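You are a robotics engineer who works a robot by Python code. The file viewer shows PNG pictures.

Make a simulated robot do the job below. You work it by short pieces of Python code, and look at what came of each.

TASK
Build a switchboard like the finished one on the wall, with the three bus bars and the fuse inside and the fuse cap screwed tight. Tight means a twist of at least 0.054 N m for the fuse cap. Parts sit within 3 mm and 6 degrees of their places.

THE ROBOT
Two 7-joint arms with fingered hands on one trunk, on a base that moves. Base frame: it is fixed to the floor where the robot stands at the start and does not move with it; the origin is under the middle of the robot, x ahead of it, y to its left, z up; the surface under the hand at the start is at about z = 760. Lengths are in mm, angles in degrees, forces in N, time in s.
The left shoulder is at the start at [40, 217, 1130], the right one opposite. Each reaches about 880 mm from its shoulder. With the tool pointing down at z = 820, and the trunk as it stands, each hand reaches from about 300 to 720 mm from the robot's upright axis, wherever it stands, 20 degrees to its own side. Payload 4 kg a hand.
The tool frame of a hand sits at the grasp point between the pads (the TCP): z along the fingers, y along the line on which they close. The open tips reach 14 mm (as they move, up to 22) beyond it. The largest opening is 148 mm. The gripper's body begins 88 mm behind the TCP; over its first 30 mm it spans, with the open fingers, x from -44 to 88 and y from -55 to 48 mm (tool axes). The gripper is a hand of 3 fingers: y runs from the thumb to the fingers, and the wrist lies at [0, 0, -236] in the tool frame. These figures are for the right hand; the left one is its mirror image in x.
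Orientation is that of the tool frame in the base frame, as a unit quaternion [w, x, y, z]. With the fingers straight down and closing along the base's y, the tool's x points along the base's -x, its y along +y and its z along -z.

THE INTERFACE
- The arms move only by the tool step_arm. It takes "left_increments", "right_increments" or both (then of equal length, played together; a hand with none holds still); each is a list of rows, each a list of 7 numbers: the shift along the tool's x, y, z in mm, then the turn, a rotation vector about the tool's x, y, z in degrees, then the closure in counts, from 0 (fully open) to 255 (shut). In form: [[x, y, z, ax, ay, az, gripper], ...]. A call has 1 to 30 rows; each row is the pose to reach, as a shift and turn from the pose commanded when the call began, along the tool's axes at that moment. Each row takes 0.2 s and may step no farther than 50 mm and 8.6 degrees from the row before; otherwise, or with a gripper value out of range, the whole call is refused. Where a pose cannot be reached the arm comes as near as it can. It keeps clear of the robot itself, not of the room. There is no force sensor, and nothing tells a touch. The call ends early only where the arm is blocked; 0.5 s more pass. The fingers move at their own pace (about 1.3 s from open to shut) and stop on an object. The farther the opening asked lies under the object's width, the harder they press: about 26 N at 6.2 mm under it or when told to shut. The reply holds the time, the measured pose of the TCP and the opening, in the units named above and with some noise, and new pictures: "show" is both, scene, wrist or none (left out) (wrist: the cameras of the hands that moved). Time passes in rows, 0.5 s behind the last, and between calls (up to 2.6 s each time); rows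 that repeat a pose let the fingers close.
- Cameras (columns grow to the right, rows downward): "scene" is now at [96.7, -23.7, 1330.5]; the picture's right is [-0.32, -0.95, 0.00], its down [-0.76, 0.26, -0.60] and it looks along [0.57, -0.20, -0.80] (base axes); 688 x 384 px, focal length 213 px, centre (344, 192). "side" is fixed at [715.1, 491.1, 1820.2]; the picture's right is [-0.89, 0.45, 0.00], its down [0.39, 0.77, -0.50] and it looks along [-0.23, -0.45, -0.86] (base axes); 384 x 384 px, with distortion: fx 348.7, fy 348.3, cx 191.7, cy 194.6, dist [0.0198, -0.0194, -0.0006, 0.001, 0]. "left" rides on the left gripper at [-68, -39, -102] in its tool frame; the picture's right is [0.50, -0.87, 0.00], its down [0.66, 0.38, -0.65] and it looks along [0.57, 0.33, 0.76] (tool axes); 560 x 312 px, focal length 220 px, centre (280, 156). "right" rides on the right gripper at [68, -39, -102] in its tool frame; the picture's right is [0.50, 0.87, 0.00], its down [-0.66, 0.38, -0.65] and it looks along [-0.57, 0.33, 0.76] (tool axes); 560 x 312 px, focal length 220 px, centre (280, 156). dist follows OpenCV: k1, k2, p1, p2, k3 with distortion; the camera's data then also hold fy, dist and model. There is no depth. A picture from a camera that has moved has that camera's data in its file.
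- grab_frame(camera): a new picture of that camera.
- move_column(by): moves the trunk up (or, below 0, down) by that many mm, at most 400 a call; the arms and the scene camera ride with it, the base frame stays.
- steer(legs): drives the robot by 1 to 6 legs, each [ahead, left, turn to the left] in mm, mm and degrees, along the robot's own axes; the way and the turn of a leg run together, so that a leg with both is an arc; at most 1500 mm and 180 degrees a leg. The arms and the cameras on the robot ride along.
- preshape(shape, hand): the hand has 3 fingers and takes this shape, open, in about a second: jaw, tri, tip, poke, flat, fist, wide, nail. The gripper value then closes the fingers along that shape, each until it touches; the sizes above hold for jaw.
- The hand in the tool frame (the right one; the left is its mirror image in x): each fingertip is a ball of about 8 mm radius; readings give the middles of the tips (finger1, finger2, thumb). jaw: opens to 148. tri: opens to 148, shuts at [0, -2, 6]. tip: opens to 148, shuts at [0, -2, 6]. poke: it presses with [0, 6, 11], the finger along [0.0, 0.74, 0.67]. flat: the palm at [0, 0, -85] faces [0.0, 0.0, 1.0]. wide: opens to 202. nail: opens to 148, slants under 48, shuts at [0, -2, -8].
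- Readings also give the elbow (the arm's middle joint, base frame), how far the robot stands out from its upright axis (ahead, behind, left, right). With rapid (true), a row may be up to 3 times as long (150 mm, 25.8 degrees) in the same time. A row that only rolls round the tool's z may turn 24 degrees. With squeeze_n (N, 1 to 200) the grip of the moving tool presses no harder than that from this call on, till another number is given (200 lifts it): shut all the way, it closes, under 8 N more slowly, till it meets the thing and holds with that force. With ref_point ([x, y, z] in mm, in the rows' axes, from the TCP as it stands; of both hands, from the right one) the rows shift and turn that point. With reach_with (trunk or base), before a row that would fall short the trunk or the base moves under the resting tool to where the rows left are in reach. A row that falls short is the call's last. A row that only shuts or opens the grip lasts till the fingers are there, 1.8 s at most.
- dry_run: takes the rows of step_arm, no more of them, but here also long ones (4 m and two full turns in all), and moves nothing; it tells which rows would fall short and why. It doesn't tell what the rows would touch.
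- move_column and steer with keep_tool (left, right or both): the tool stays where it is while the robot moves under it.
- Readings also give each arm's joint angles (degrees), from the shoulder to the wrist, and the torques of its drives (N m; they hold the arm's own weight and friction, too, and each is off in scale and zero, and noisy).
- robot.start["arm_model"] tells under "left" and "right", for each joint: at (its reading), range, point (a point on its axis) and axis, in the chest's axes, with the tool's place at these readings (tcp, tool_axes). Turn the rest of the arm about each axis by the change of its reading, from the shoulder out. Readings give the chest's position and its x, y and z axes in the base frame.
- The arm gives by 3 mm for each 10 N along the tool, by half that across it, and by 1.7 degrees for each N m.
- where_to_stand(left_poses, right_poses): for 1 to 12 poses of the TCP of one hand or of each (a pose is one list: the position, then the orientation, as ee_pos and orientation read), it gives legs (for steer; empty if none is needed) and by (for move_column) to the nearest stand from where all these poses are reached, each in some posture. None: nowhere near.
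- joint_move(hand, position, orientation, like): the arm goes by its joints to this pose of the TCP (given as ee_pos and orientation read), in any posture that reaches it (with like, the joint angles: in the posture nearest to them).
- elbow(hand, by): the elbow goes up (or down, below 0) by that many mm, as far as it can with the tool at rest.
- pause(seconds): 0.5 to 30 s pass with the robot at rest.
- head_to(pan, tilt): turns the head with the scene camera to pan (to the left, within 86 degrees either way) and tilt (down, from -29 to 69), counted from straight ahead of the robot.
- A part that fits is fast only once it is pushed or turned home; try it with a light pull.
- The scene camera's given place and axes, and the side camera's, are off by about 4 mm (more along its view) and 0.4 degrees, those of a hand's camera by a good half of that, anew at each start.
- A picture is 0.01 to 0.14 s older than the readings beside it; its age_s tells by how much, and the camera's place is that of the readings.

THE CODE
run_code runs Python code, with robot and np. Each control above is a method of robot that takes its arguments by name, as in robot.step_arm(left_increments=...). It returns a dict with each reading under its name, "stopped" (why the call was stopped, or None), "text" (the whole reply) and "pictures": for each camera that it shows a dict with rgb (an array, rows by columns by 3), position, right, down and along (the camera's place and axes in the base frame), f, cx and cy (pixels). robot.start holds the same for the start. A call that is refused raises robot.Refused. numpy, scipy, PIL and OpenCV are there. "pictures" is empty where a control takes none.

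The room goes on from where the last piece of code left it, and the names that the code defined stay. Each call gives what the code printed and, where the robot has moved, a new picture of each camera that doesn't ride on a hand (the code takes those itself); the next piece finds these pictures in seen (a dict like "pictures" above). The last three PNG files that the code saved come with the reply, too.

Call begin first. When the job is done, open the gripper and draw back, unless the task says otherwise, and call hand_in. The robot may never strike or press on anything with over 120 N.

Request:
begin()

```text
The code runs in /workdir/runs/start0.
time: 0.0
left_ee_pos: [400.9, 210.2, 1091.8]
left_orientation: [-0.001, -0.001, 1.0, -0.001]
left_grip_width: 147.8
left_shape: jaw
left_fingertips: [[-71.1, 40.7, 6.0], [70.8, 40.7, 6.3], [-1.0, -82.5, 6.0]]
left_joint angles: [115.2, 45.5, -84.2, 113.7, -111.1, 130.6, -64.8]
left_joint torques: [13.25, -3.0, 5.57, -2.31, 0.03, -0.1, 0.02]
left_elbow: [290.6, 455.2, 1250.0]
right_ee_pos: [436.2, -118.9, 1041.4]
right_orientation: [0.0, 0.002, 1.0, 0.001]
right_grip_width: 148.0
right_shape: jaw
right_fingertips: [[70.6, 40.9, 5.8], [-71.4, 40.4, 5.7], [-0.1, -81.5, 6.0]]
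right_joint angles: [103.5, 31.0, -79.4, 108.4, -119.3, 128.6, 124.4]
right_joint torques: [12.97, -0.99, 4.88, 0.02, 0.18, -0.24, -0.05]
right_elbow: [357.7, -377.7, 1212.3]
trunk travel left (down, up): [-300.0, 206.0]
robot x, y, heading: [1.4, 0.9, -0.1]
stands out: [519.0, 276.0, 523.0, 445.0]
chest position: [3.5, 0.5, 1127.8]
chest axes: [[1.0, 0.0, -0.0044], [0.0, 1.0, -0.0004], [0.0044, 0.0004, 1.0]]
head pan, tilt: [-18.9, 52.9]
at 0 s; pictures: scene, side
```

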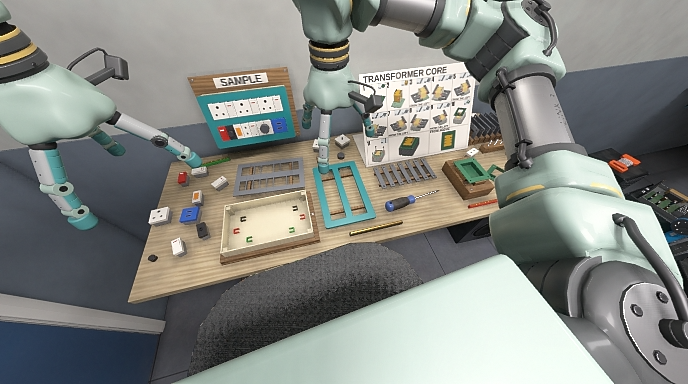

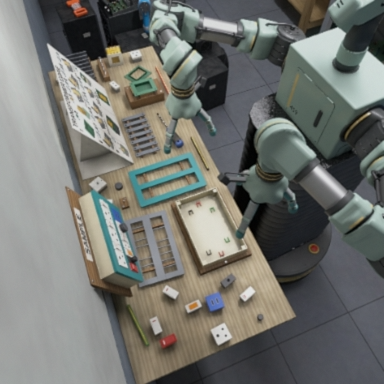

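```python
import json
from PIL import Image
print(robot.start.keys())
print(robot.start['arm_model'])
print({k:(v if k!='rgb' else v.shape) for k,v in robot.start['pictures']['scene'].items()})
print({k:(v if k!='rgb' else v.shape) for k,v in robot.start['pictures']['side'].items()})
def save(p,name,s=2,box=None):
    im=Image.fromarray(p['rgb'] if isinstance(p,dict) else p)
    if box: im=im.crop(box)
    im=im.resize((int(im.width*s),int(im.height*s)),Image.LANCZOS)
    im.save(name)
r=robot.grab_frame(camera='left')
print(r['text'])
pl=r['pictures']['left']
r=robot.grab_frame(camera='right')
pr=r['pictures']['right']
save(pl,'l.png',2.5);save(pr,'r.png',2.5)
save(robot.start['pictures']['scene'],'s.png',4,(120,50,520,310))
```

```text
dict_keys(['stopped', 'text', 'time', 'left_ee_pos', 'left_orientation', 'left_grip_width', 'left_shape', 'left_fingertips', 'left_joint angles', 'left_joint torques', 'left_elbow', 'right_ee_pos', 'right_orientation', 'right_grip_width', 'right_shape', 'right_fingertips', 'right_joint angles', 'right_joint torques', 'right_elbow', 'trunk travel left (down, up)', 'robot x, y, heading', 'stands out', 'chest position', 'chest axes', 'head pan, tilt', 'pictures', 'arm_model'])
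{'left': {'at': [115.22, 45.45, -84.18, 113.75, -111.14, 130.64, -64.82], 'range': [[-66.0, 170.0], [-23.0, 147.0], [-147.0, 147.0], [2.0, 144.0], [-164.0, 164.0], [-164.0, 164.0], [-172.0, 172.0]], 'point': [[35.1, 145.9, 1.0], [35.1, 216.1, 1.1], [104.5, 294.2, 34.2], [284.3, 455.3, 123.3], [334.8, 384.2, 157.8], [389.8, 209.3, 203.3], [390.2, 209.3, 148.3]], 'axis': [[0.0, -1.0, -0.0004], [-0.4301, -0.0004, 0.9028], [-0.6333, -0.7125, -0.302], [0.4931, -0.0708, -0.8671], [-0.2909, 0.9259, -0.241], [0.3627, 0.7849, 0.5024], [-0.0074, 0.0006, 1.0]], 'slides': [False, False, False, False, False, False, False], 'tcp': [391.5, 209.2, -32.4], 'tool_axes': [[-1.0, -0.0026, -0.0074], [-0.0026, 1.0, -0.0006], [0.0074, -0.0006, -1.0]]}, 'right': {'at': [103.46, 31.03, -79.39, 108.39, -119.34, 128.57, 124.38], 'range': [[-66.0, 170.0], [-23.0, 147.0], [-147.0, 147.0], [2.0, 144.0], [-164.0, 164.0], [-164.0, 164.0], [-172.0, 172.0]], 'point': [[35.1, -146.9, 0.9], [35.1, -217.0, 0.9], [126.3, -273.5, 23.1], [352.6, -380.0, 84.0], [395.1, -301.2, 112.2], [425.9, -119.5, 153.8], [426.2, -119.5, 98.8]], 'axis': [[0.0, -1.0, -0.0004], [0.237, 0.0004, -0.9715], [0.8325, -0.5155, 0.2029], [-0.3252, -0.1582, 0.9323], [0.163, 0.9618, 0.2201], [-0.4836, 0.7169, -0.5022], [0.0067, 0.0017, -1.0]], 'slides': [False, False, False, False, False, False, False], 'tcp': [427.4, -119.1, -81.9], 'tool_axes': [[-1.0, 0.0029, -0.0067], [0.0029, 1.0, 0.0018], [0.0067, 0.0017, -1.0]]}}
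{'position': array([  96.7,  -23.7, 1330.5]), 'right': array([-0.3235, -0.9462,  0.0018]), 'down': array([-0.7575,  0.2578, -0.5997]), 'along': array([ 0.567 , -0.1953, -0.8002]), 'f': 213.3, 'cx': 344.0, 'cy': 192.0, 'age_s': 0.029, 'rgb': (384, 688, 3)}
{'position': array([ 715.1,  491.1, 1820.2]), 'right': array([-0.8941,  0.4479,  0.    ]), 'down': array([ 0.3873,  0.7731, -0.5023]), 'along': array([-0.225 , -0.4491, -0.8647]), 'f': 348.7, 'cx': 191.7, 'cy': 194.6, 'fy': 348.3, 'dist': array([ 0.0198, -0.0194, -0.0006,  0.001 ,  0.    ]), 'model': 'radial', 'age_s': 0.062, 'rgb': (384, 384, 3)}
taken
at 0 s; pictures: l.png, r.png, s.png
```

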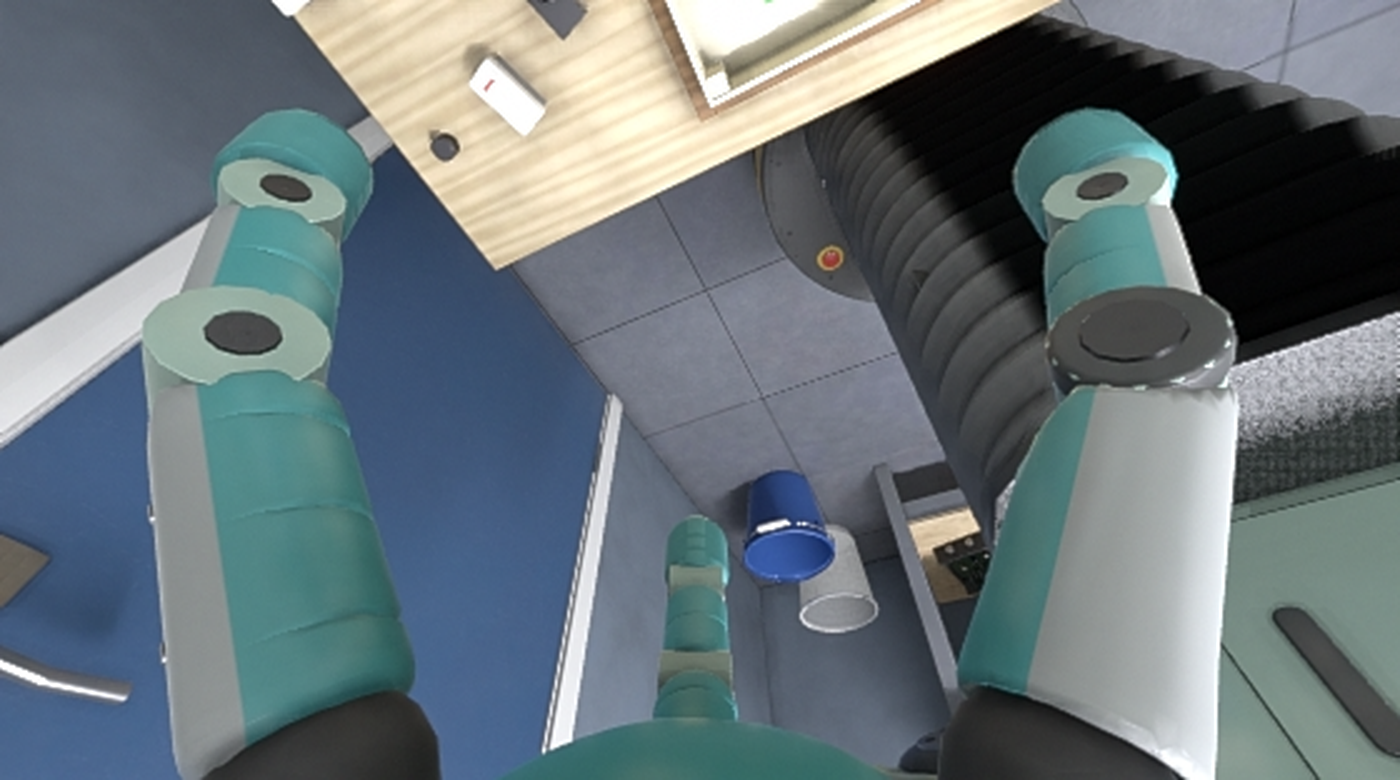

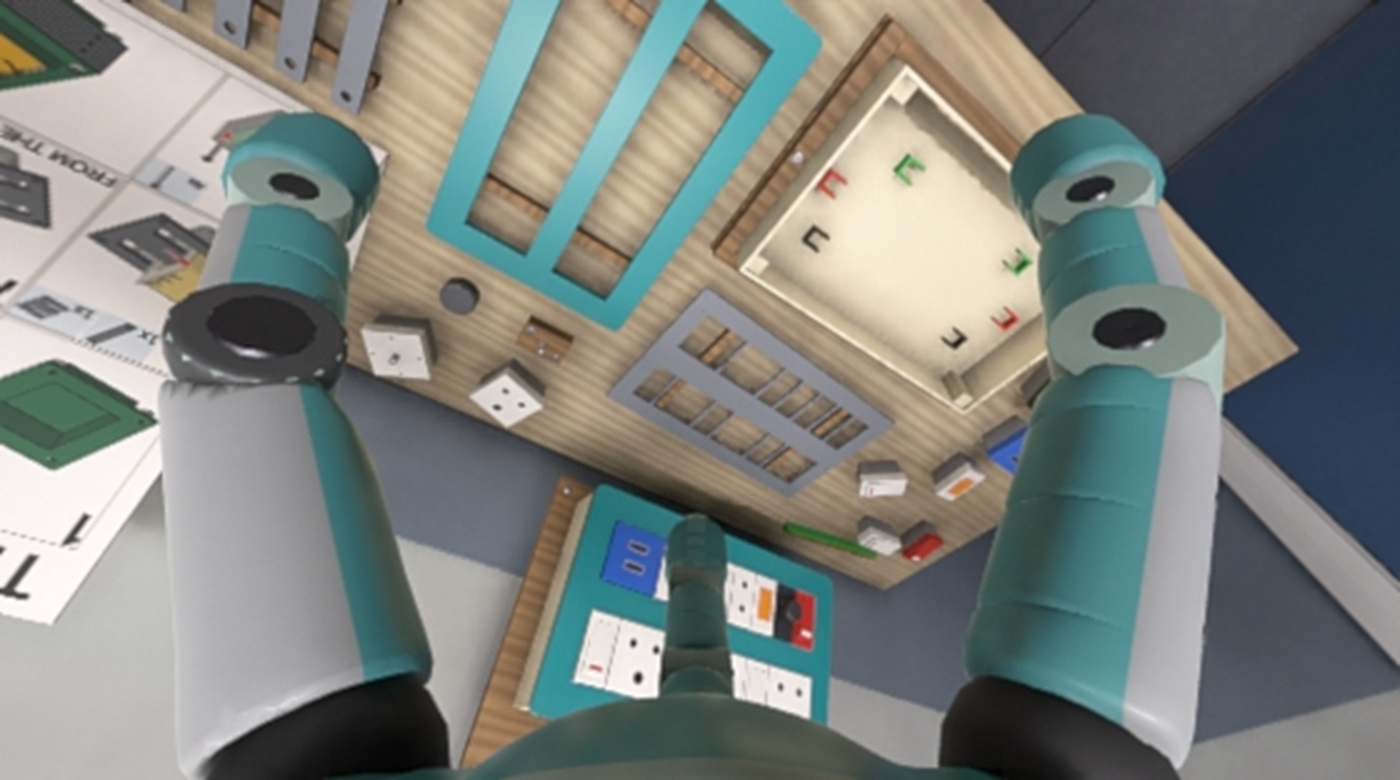

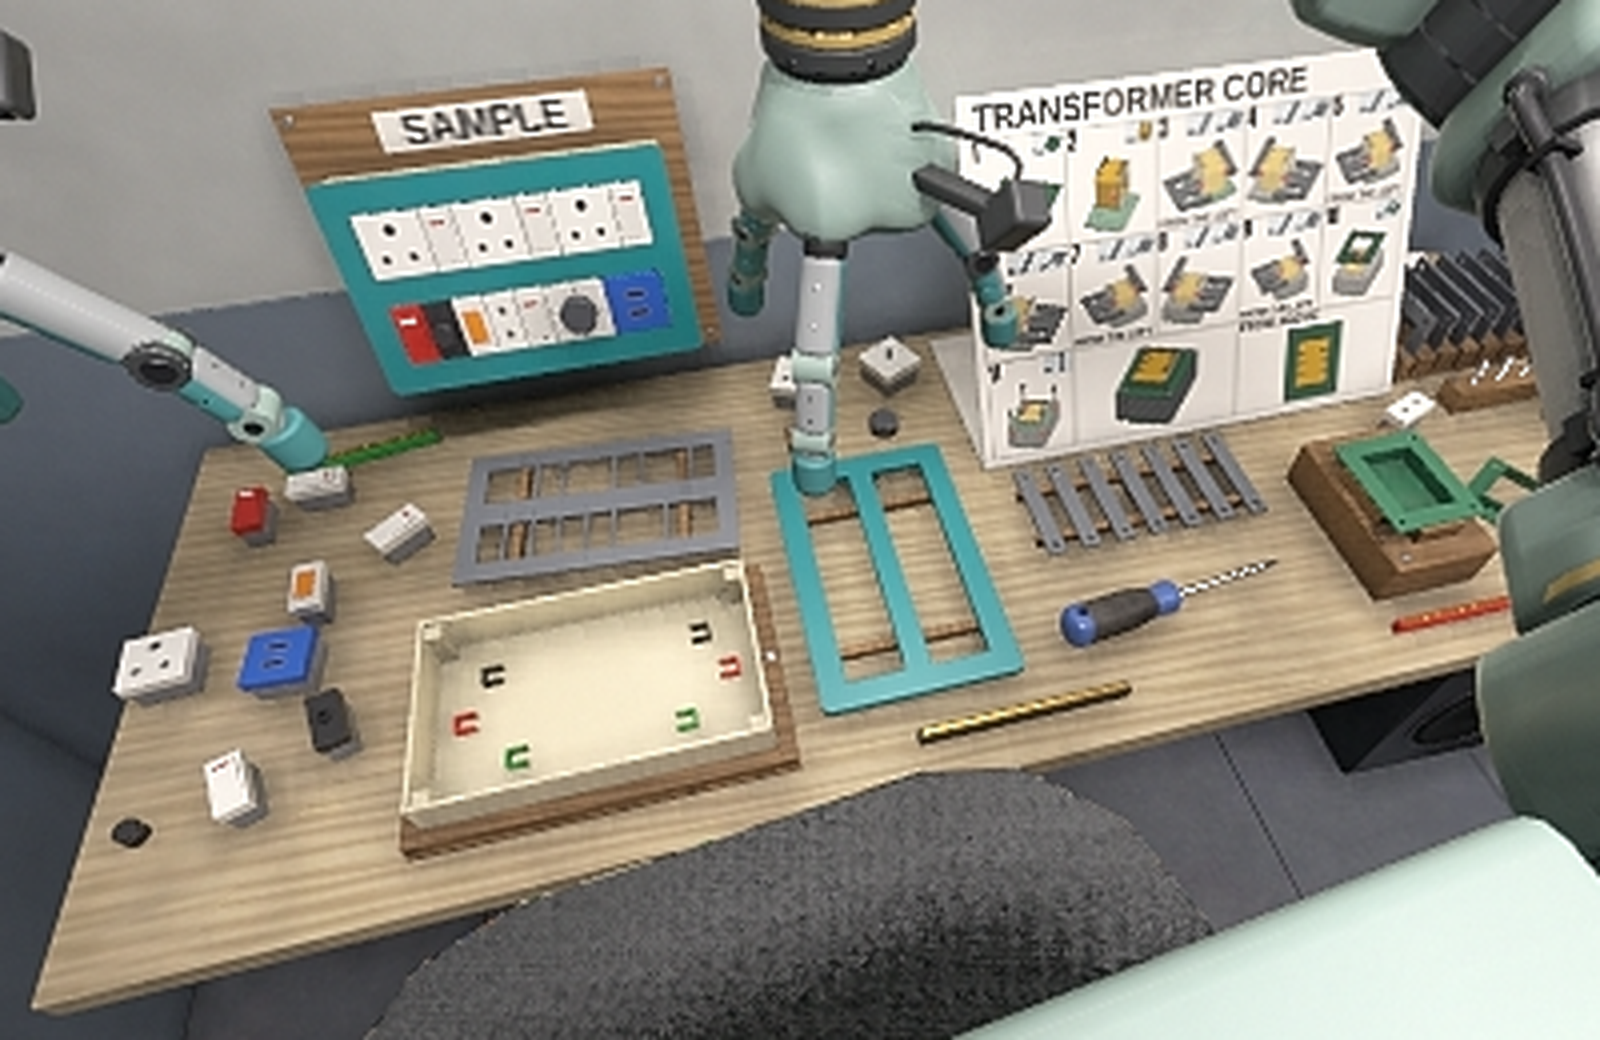

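```python
import time, cv2
from scipy.spatial.transform import Rotation as Rot
from PIL import ImageDraw
def q2R(q): return Rot.from_quat([q[1],q[2],q[3],q[0]]).as_matrix()
def R2q(R):
    q=Rot.from_matrix(R).as_quat(); return [float(q[3]),float(q[0]),float(q[1]),float(q[2])]
def proj(c,P):
    P=np.asarray(P,float); d=P-np.asarray(c['position'])
    x=d@np.asarray(c['right']);y=d@np.asarray(c['down']);z=d@np.asarray(c['along'])
    z=np.where(z<1e-3,1e-3,z)
    x=x/z;y=y/z
    if 'dist' in c and c['dist'] is not None:
        k1,k2,p1,p2,k3=c['dist'];r2=x*x+y*y;s=1+k1*r2+k2*r2**2+k3*r2**3
        x,y=x*s+2*p1*x*y+p2*(r2+2*x*x),y*s+p1*(r2+2*y*y)+2*p2*x*y
    return np.stack([c['cx']+c['f']*x,c['cy']+c.get('fy',c['f'])*y],-1)
def ray(c,u,v):
    x=(u-c['cx'])/c['f'];y=(v-c['cy'])/c.get('fy',c['f'])
    if 'dist' in c and c['dist'] is not None:
        x,y=cv2.undistortPoints(np.array([[[x,y]]],float),np.eye(3),np.asarray(c['dist'],float))[0,0]
    d=x*np.asarray(c['right'])+y*np.asarray(c['down'])+np.asarray(c['along'])
    return d/np.linalg.norm(d)
def atz(c,u,v,z):
    d=ray(c,u,v);p=np.asarray(c['position']);return p+d*(z-p[2])/d[2]
def tri(obs):
    A=np.zeros((3,3));b=np.zeros(3)
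    for c,u,v in obs:
        d=ray(c,u,v);M=np.eye(3)-np.outer(d,d);A+=M;b+=M@np.asarray(c['position'])
    P=np.linalg.solve(A,b)
    return P,[np.round(proj(c,P)-[u,v],1).tolist() for c,u,v in obs]
def ortho(c,z,x0,x1,y0,y1,s=2,grid=50,name=None,off=0.0):
    # picture: up = +x, left = +y ; s px per mm
    H=int((x1-x0)*s);W=int((y1-y0)*s)
    X=x1-(np.arange(H)+.5)/s;Y=y1-(np.arange(W)+.5)/s
    P=np.stack([np.repeat(X[:,None],W,1),np.repeat(Y[None],H,0),np.full((H,W),z)],-1)
    uv=(proj(c,P)+off).astype(np.float32)
    im=Image.fromarray(cv2.remap(np.ascontiguousarray(c['rgb']),uv[...,0],uv[...,1],cv2.INTER_CUBIC))
    if grid:
        d=ImageDraw.Draw(im,'RGBA')
        for x in np.arange(np.ceil(x0/grid)*grid,x1+.1,grid):
            d.line([(0,(x1-x)*s),(W,(x1-x)*s)],fill=(255,0,255,70));d.text((2,(x1-x)*s),'%d'%x,fill=(255,0,0,255))
        for y in np.arange(np.ceil(y0/grid)*grid,y1+.1,grid):
            d.line([((y1-y)*s,0),((y1-y)*s,H)],fill=(255,0,255,70));d.text(((y1-y)*s+2,2),'%d'%y,fill=(255,0,0,255))
    if name: im.save(name)
    return im
S0=robot.start['pictures']['scene'];D0=robot.start['pictures']['side']
ortho(S0,760,200,800,-700,500,1.3,name='a.png')
ortho(D0,760,200,800,-700,500,1.3,name='b.png')
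save(D0,'c.png',4,(20,20,330,384))
```

```text
at 0 s; pictures: a.png, b.png, c.png
```

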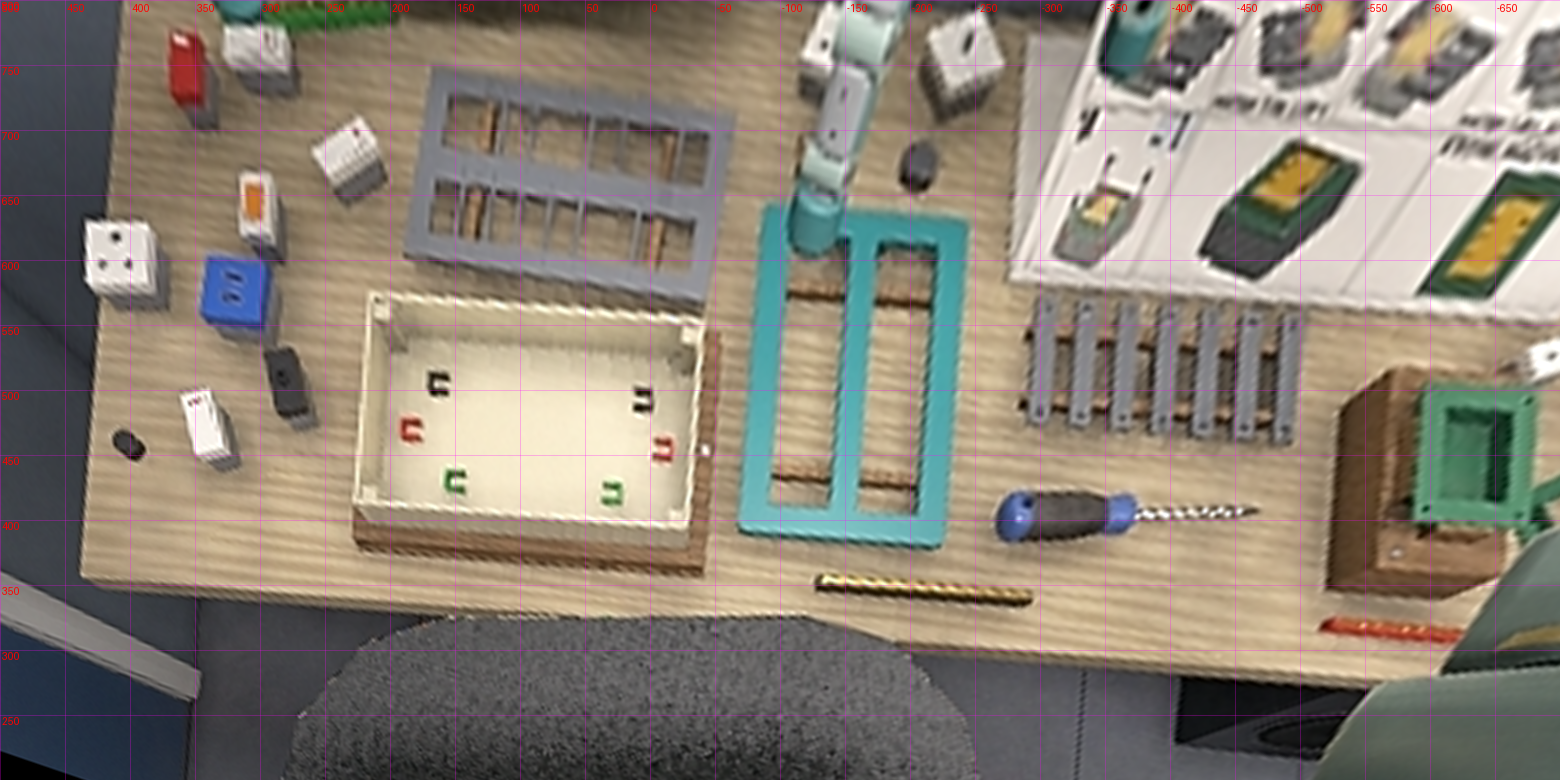

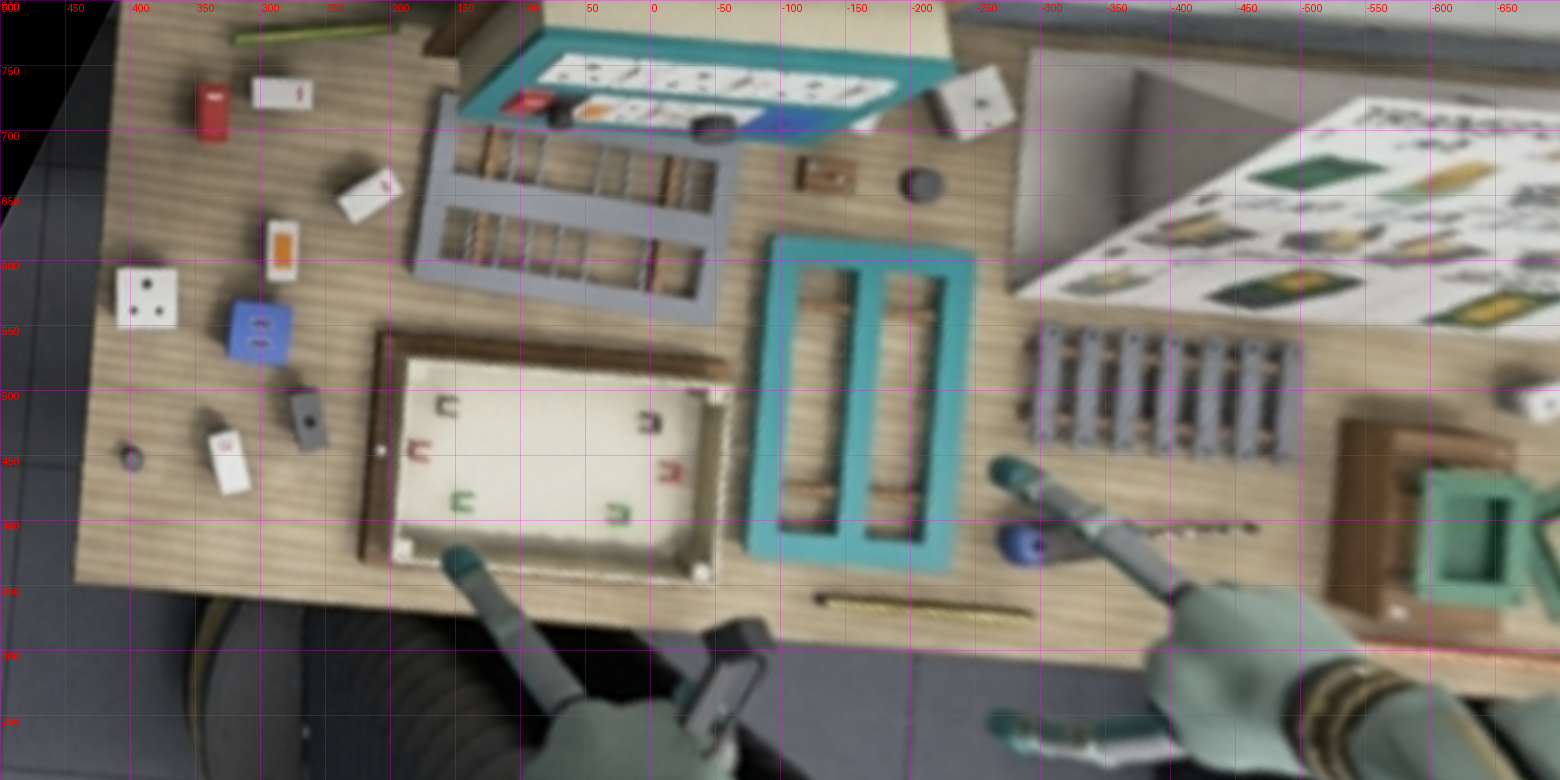

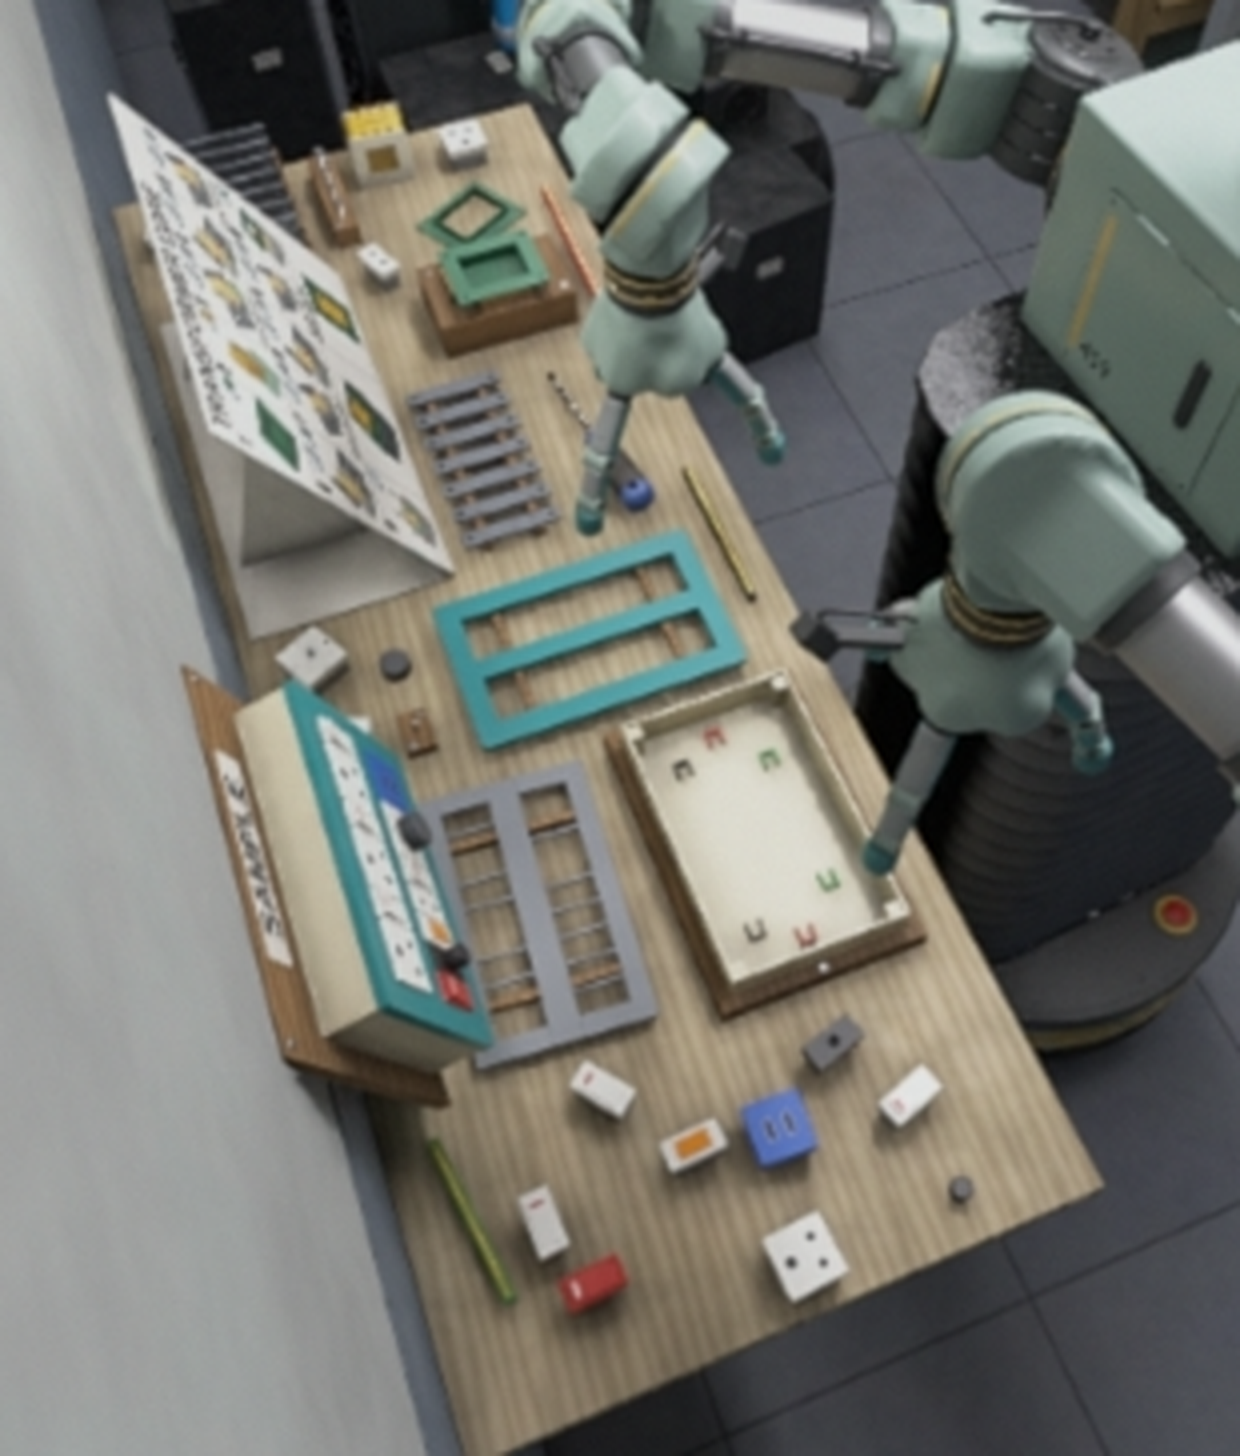

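```python
from scipy.spatial.transform import Slerp
np.set_printoptions(precision=1,suppress=True,linewidth=160)
class St: pass
st=St(); st.last=robot.start
st.cmd={h:(np.array(robot.start[h+'_ee_pos'],float),q2R(robot.start[h+'_orientation'])) for h in('left','right')}
st.grip={'left':0,'right':0}
def upd(r):
    if 'left_ee_pos' in r or 'right_ee_pos' in r:
        d=dict(st.last); d.update(r); st.last=d
    return r
def meas(h): return np.array(st.last[h+'_ee_pos'],float),q2R(st.last[h+'_orientation'])
def sync(h=None):
    for k in ([h] if h else ['left','right']): st.cmd[k]=meas(k)
r=upd(robot.head_to(pan=-60,tilt=45))
print(r['text'])
S1=r['pictures']['scene']
save(S1,'a.png',2.3)
r=upd(robot.head_to(pan=10,tilt=40))
S2=r['pictures']['scene']
save(S2,'b.png',6,(260,80,500,240))
```

```text
time: 1.5
left_ee_pos: [400.9, 210.0, 1091.5]
left_orientation: [-0.001, -0.001, 1.0, -0.001]
left_grip_width: 147.8
left_shape: jaw
left_fingertips: [[-71.1, 40.7, 6.0], [70.8, 40.7, 6.3], [-1.0, -82.5, 6.0]]
left_joint angles: [115.2, 45.4, -84.2, 113.7, -111.1, 130.6, -64.8]
left_joint torques: [13.42, -3.17, 5.65, -2.18, 0.05, -0.04, 0.02]
left_elbow: [290.6, 455.2, 1250.0]
right_ee_pos: [436.2, -119.2, 1041.2]
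right_orientation: [-0.001, 0.002, 1.0, 0.0]
right_grip_width: 148.0
right_shape: jaw
right_fingertips: [[70.6, 40.9, 5.8], [-71.4, 40.4, 5.7], [-0.1, -81.5, 6.0]]
right_joint angles: [103.5, 31.0, -79.4, 108.4, -119.3, 128.6, 124.3]
right_joint torques: [12.8, -0.95, 4.91, 0.0, 0.16, -0.26, -0.05]
right_elbow: [356.6, -378.9, 1210.3]
trunk travel left (down, up): [-300.0, 206.0]
robot x, y, heading: [1.4, 0.9, -0.1]
stands out: [519.0, 276.0, 523.0, 445.0]
chest position: [3.5, 0.4, 1127.8]
chest axes: [[1.0, 0.0, -0.0044], [0.0, 1.0, -0.0004], [0.0044, 0.0004, 1.0]]
head pan, tilt: [-59.9, 44.9]
at 3 s; pictures: scene, side, a.png, b.png
```

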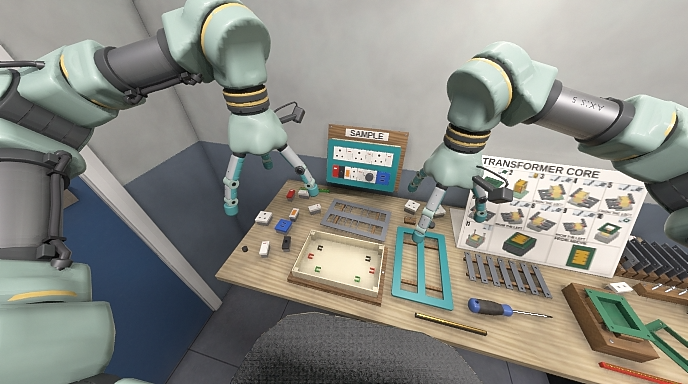

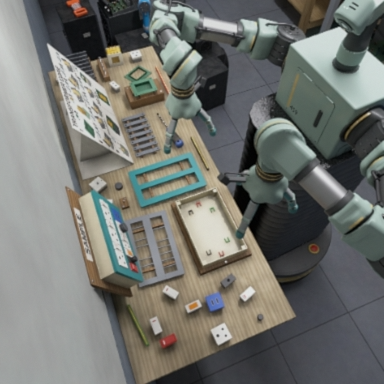

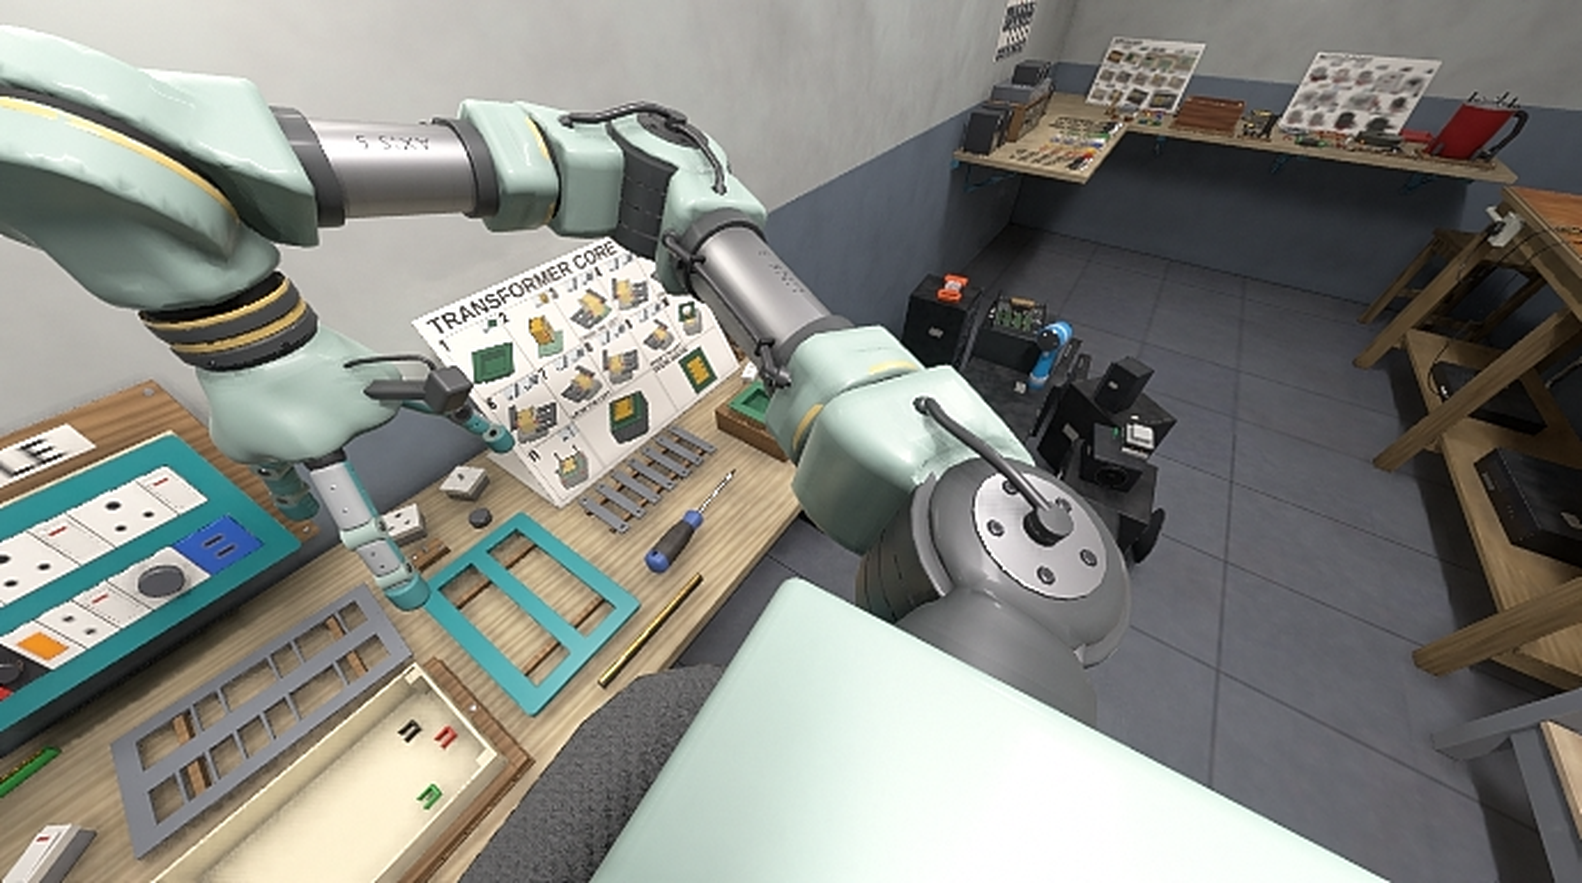

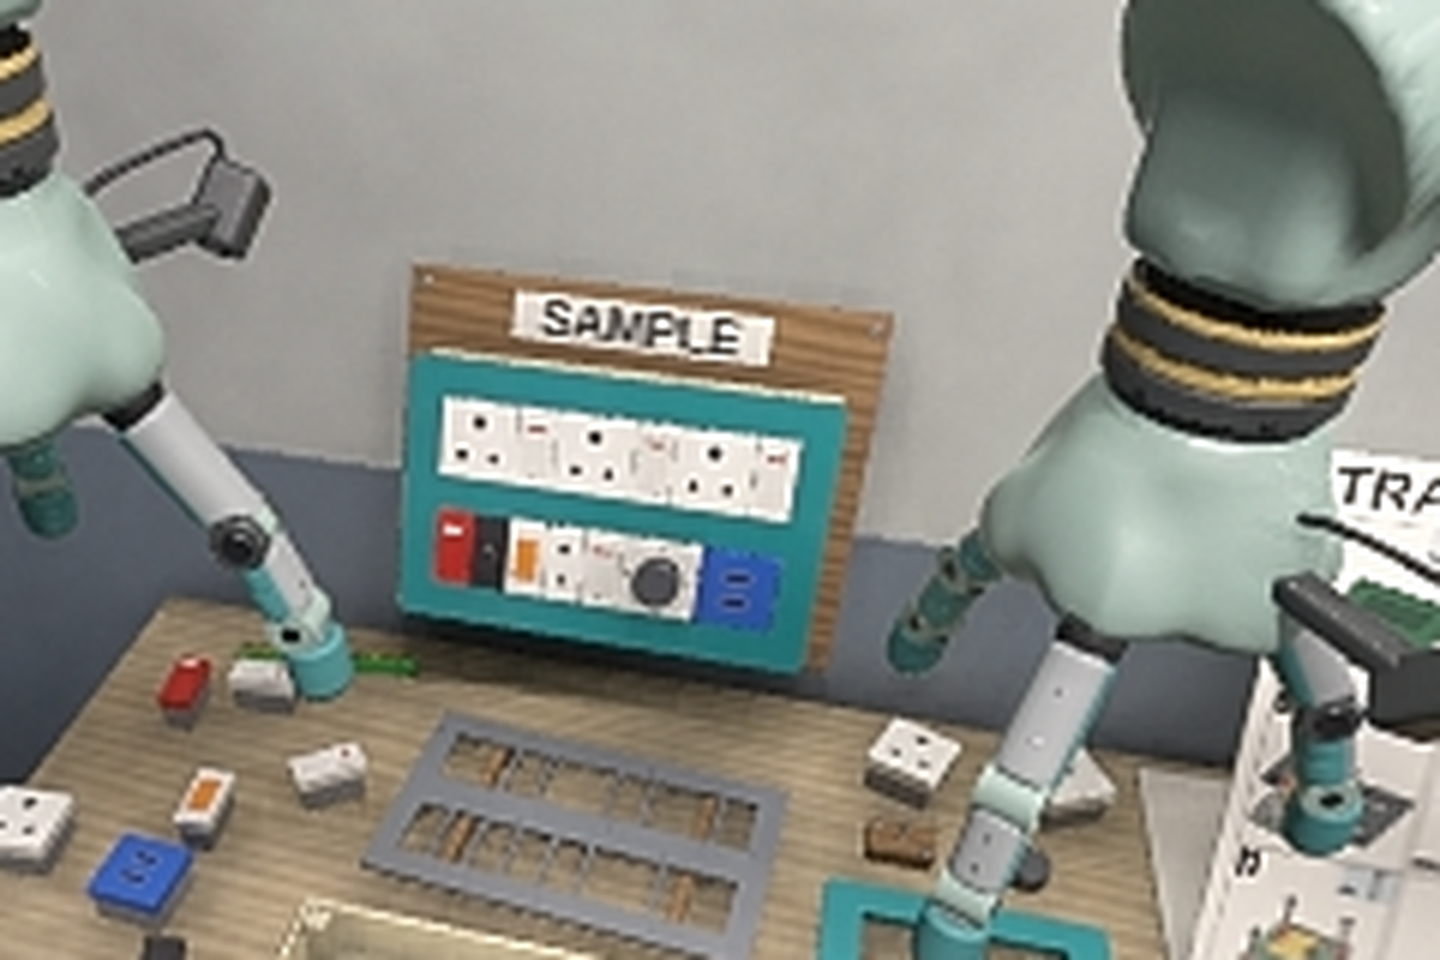

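```python
R0=np.array([[-1,0,0],[0,1,0],[0,0,-1.]])
def Rz(a): return Rot.from_euler('z',a,degrees=True).as_matrix()
def Rx(a): return Rot.from_euler('x',a,degrees=True).as_matrix()
def Ry(a): return Rot.from_euler('y',a,degrees=True).as_matrix()
def down(yaw): return Rz(yaw)@R0
def yaw_of(R): return float(np.degrees(np.arctan2(-R[0,1],R[1,1])))
def ang(Ra,Rb): return float(np.degrees(np.linalg.norm(Rot.from_matrix(Ra.T@Rb).as_rotvec())))
def interp(p0,Ra,p1,Rb,step,astep,nmin=1):
    rv=Rot.from_matrix(Ra.T@Rb).as_rotvec()
    n=max(nmin,int(np.ceil(np.linalg.norm(p1-p0)/step-1e-9)),int(np.ceil(np.degrees(np.linalg.norm(rv))/astep-1e-9)))
    return [(p0+(p1-p0)*k/n,Ra@Rot.from_rotvec(rv*k/n).as_matrix()) for k in range(1,n+1)]
def torows(h,poses,g):
    p0,Ra=st.cmd[h];rows=[]
    for i,(p,R) in enumerate(poses):
        gi=g[i] if hasattr(g,'__len__') else g
        rows.append([float(x) for x in Ra.T@(p-p0)]+[float(x) for x in np.degrees(Rot.from_matrix(Ra.T@R).as_rotvec())]+[float(gi)])
    return rows
def play(h,poses,g=None,verbose=True,**kw):
    if g is None: g=st.grip[h]
    if not hasattr(g,'__len__'): g=[g]*len(poses)
    i=0
    while i<len(poses):
        j=min(i+30,len(poses))
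        while j>i+1 and max(ang(st.cmd[h][1],R) for _,R in poses[i:j])>170 : j-=1
        # keep rotvec continuity
        for k in range(i,j):
            if ang(st.cmd[h][1],poses[k][1])>150 and k>i: j=k;break
        r=upd(robot.step_arm(**{h+'_increments':torows(h,poses[i:j],g[i:j])},**kw))
        st.cmd[h]=(np.array(poses[j-1][0],float),poses[j-1][1]); st.grip[h]=g[j-1]
        if r['stopped']:
            print('STOPPED',r['stopped']); print(r['text'][:600]); sync(h); st.stopped=True; return r
        i=j
    st.stopped=False
    if verbose: rep(h)
    return r
def rep(h):
    p,R=meas(h);pc,Rc=st.cmd[h]
    print(h,'t%.0f'%st.last['time'],'p',p,'err',p-pc,'aerr',np.degrees(Rot.from_matrix(R@Rc.T).as_rotvec()),'yaw %.1f'%yaw_of(R),'w',st.last[h+'_grip_width'],'q',np.round(st.last[h+'_joint angles']).astype(int).tolist())
def go(h,p=None,R=None,g=None,step=35,astep=8,hold=0,d=None,**kw):
    p0,Ra=st.cmd[h]
    p=p0.copy() if p is None else np.array(p,float)
    if d is not None: p=p+np.array(d,float)
    R=Ra if R is None else R
    poses=interp(p0,Ra,p,R,step,astep)+[(p,R)]*hold
    return play(h,poses,g,**kw)
def dry(h,wps):
    p0,Ra=st.cmd[h];poses=[]
    for p,R in wps:
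        p=np.array(p,float);poses+=interp(p0,Ra,p,R,400,60);p0,Ra=p,R
    r=robot.dry_run(**{h+'_increments':torows(h,poses,st.grip[h])})
    return r['text']
def cam(h):
    return robot.grab_frame(camera=h)['pictures'][h]
print(dry('right',[([400,-20,920],down(0))]))
r=go('right',[400,-20,920],down(0))
print(r.keys()); print(r['text'])
c1=cam('right');save(c1,'a.png',2.8)
print({k:v for k,v in c1.items() if k!='rgb'})
```

```text
every row is in reach
right fingertips at the last pose, as now bent (base frame): [[328.0, 21.0, 916.0], [470.0, 21.0, 916.0], [399.0, -102.0, 916.0]]
right t5 p [398.5 -17.2 920.7] err [-1.5  2.8  0.7] aerr [ 0.   0.1 -0.2] yaw -0.2 w 148.0 q [88, 17, -82, 114, -130, 121, 146]
dict_keys(['stopped', 'text', 'time', 'left_ee_pos', 'left_orientation', 'left_grip_width', 'left_shape', 'left_fingertips', 'left_joint angles', 'left_joint torques', 'left_elbow', 'right_ee_pos', 'right_orientation', 'right_grip_width', 'right_shape', 'right_fingertips', 'right_joint angles', 'right_joint torques', 'right_elbow', "right joints allow a turn about the tool's z of", 'trunk travel left (down, up)', 'robot x, y, heading', 'stands out', 'chest position', 'chest axes', 'head pan, tilt', 'pictures'])
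time: 5.2
left_ee_pos: [401.0, 210.7, 1091.4]
left_orientation: [-0.001, -0.001, 1.0, -0.001]
left_grip_width: 147.8
left_shape: jaw
left_fingertips: [[-71.1, 40.7, 6.0], [70.8, 40.7, 6.3], [-1.0, -82.5, 6.0]]
left_joint angles: [115.2, 45.4, -84.2, 113.7, -111.1, 130.6, -64.8]
left_joint torques: [13.24, -2.71, 5.62, -2.26, 0.05, -0.07, 0.01]
left_elbow: [290.6, 455.2, 1250.0]
right_ee_pos: [398.5, -17.2, 920.7]
right_orientation: [-0.001, 0.002, 1.0, 0.0]
right_grip_width: 148.0
right_shape: jaw
right_fingertips: [[70.6, 40.9, 5.8], [-71.4, 40.4, 5.7], [-0.1, -81.5, 6.0]]
right_joint angles: [87.9, 17.3, -81.8, 114.2, -130.2, 120.8, 145.7]
right_joint torques: [13.72, 0.02, 5.64, 1.12, 0.26, -0.13, -0.09]
right_elbow: [396.5, -295.5, 1121.5]
right joints allow a turn about the tool's z of: [50.0, -330.0]
trunk travel left (down, up): [-300.0, 206.0]
robot x, y, heading: [1.4, 0.9, -0.1]
stands out: [496.0, 276.0, 524.0, 355.0]
chest position: [4.1, 1.4, 1127.9]
chest axes: [[1.0, 0.0, -0.0045], [0.0, 1.0, -0.001], [0.0045, 0.001, 1.0]]
head pan, tilt: [10.1, 39.9]
{'position': array([ 329.9,  -57.6, 1022.7]), 'right': array([-0.5,  0.9,  0. ]), 'down': array([0.7, 0.4, 0.7]), 'along': array([ 0.6,  0.3, -0.8]), 'f': 219.6, 'cx': 280.0, 'cy': 156.0, 'age_s': 0.046}
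at 5 s; pictures: scene, side, a.png
```

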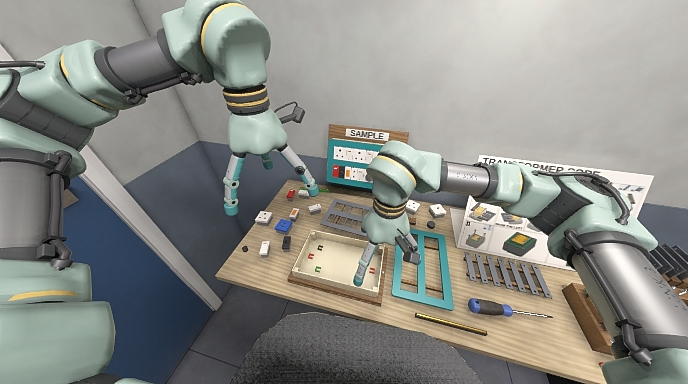

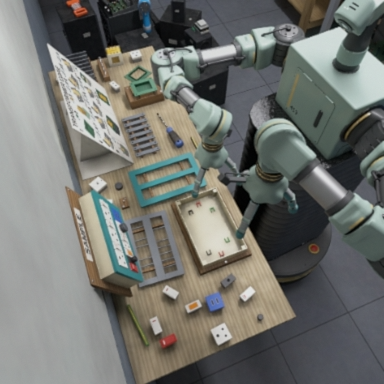

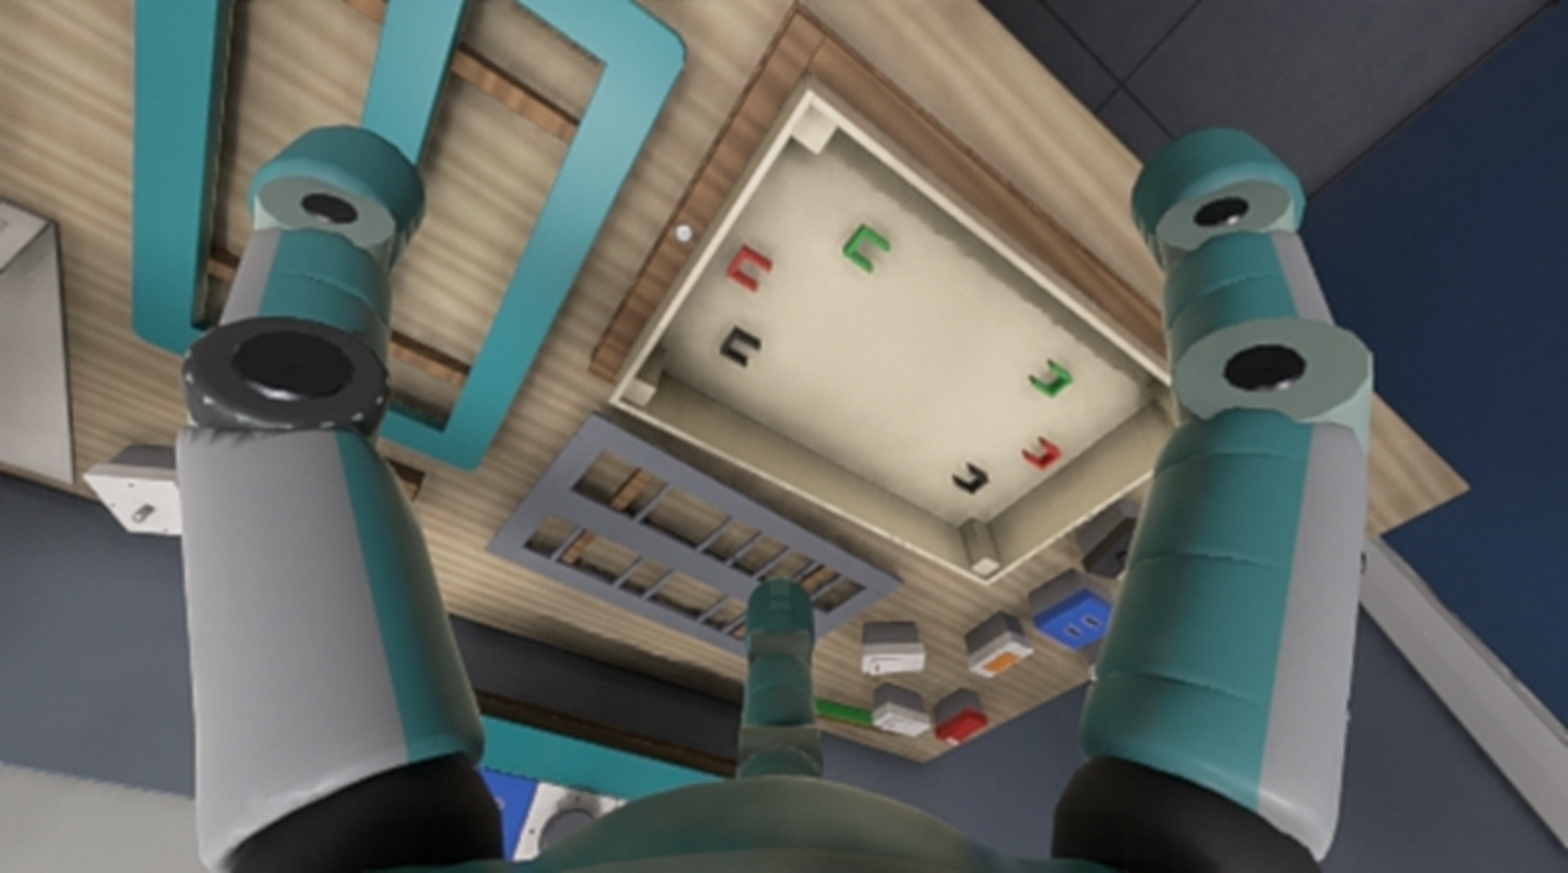

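```python
upd(robot.pause(seconds=0.5));rep('right')
V={}
V['box1']=cam('right')
print(V['box1']['position'])
def tilted(yaw,tilt):
    # tilt about the camera's 'right' axis, so that the camera looks more straight down
    return down(yaw)@Rot.from_rotvec(np.radians(tilt)*np.array([0.5,0.866,0])).as_matrix()
CR=np.array([68,-39,-102.]);CL=np.array([-68,-39,-102.])
AR=np.array([-0.57,0.33,0.76]);AL=np.array([0.57,0.33,0.76])
print(tilted(0,30)@AR)
go('right',[450,60,900],down(0),hold=2)
V['box2']=cam('right')
go('right',[540,20,900],down(0),hold=2)
V['grid1']=cam('right')
save(V['box2'],'a.png',2.8);save(V['grid1'],'b.png',2.8)
```

```text
right t6 p [398.8 -18.7 922.1] err [-1.2  1.3  2.1] aerr [ 0.   0.1 -0.2] yaw -0.2 w 148.0 q [88, 17, -82, 114, -130, 121, 146]
[ 329.   -58.2 1023.1]
[ 0.2  0.1 -1. ]
right t7 p [449.8  59.3 902. ] err [-0.2 -0.7  2. ] aerr [ 0.   0.1 -0.1] yaw -0.1 w 148.0 q [88, 5, -85, 93, -131, 117, 139]
right t8 p [540.8  19.8 902.7] err [ 0.8 -0.2  2.7] aerr [ 0.1  0.3 -0.1] yaw -0.1 w 148.0 q [90, 7, -87, 75, -128, 113, 122]
at 8 s; pictures: scene, side, a.png, b.png
```

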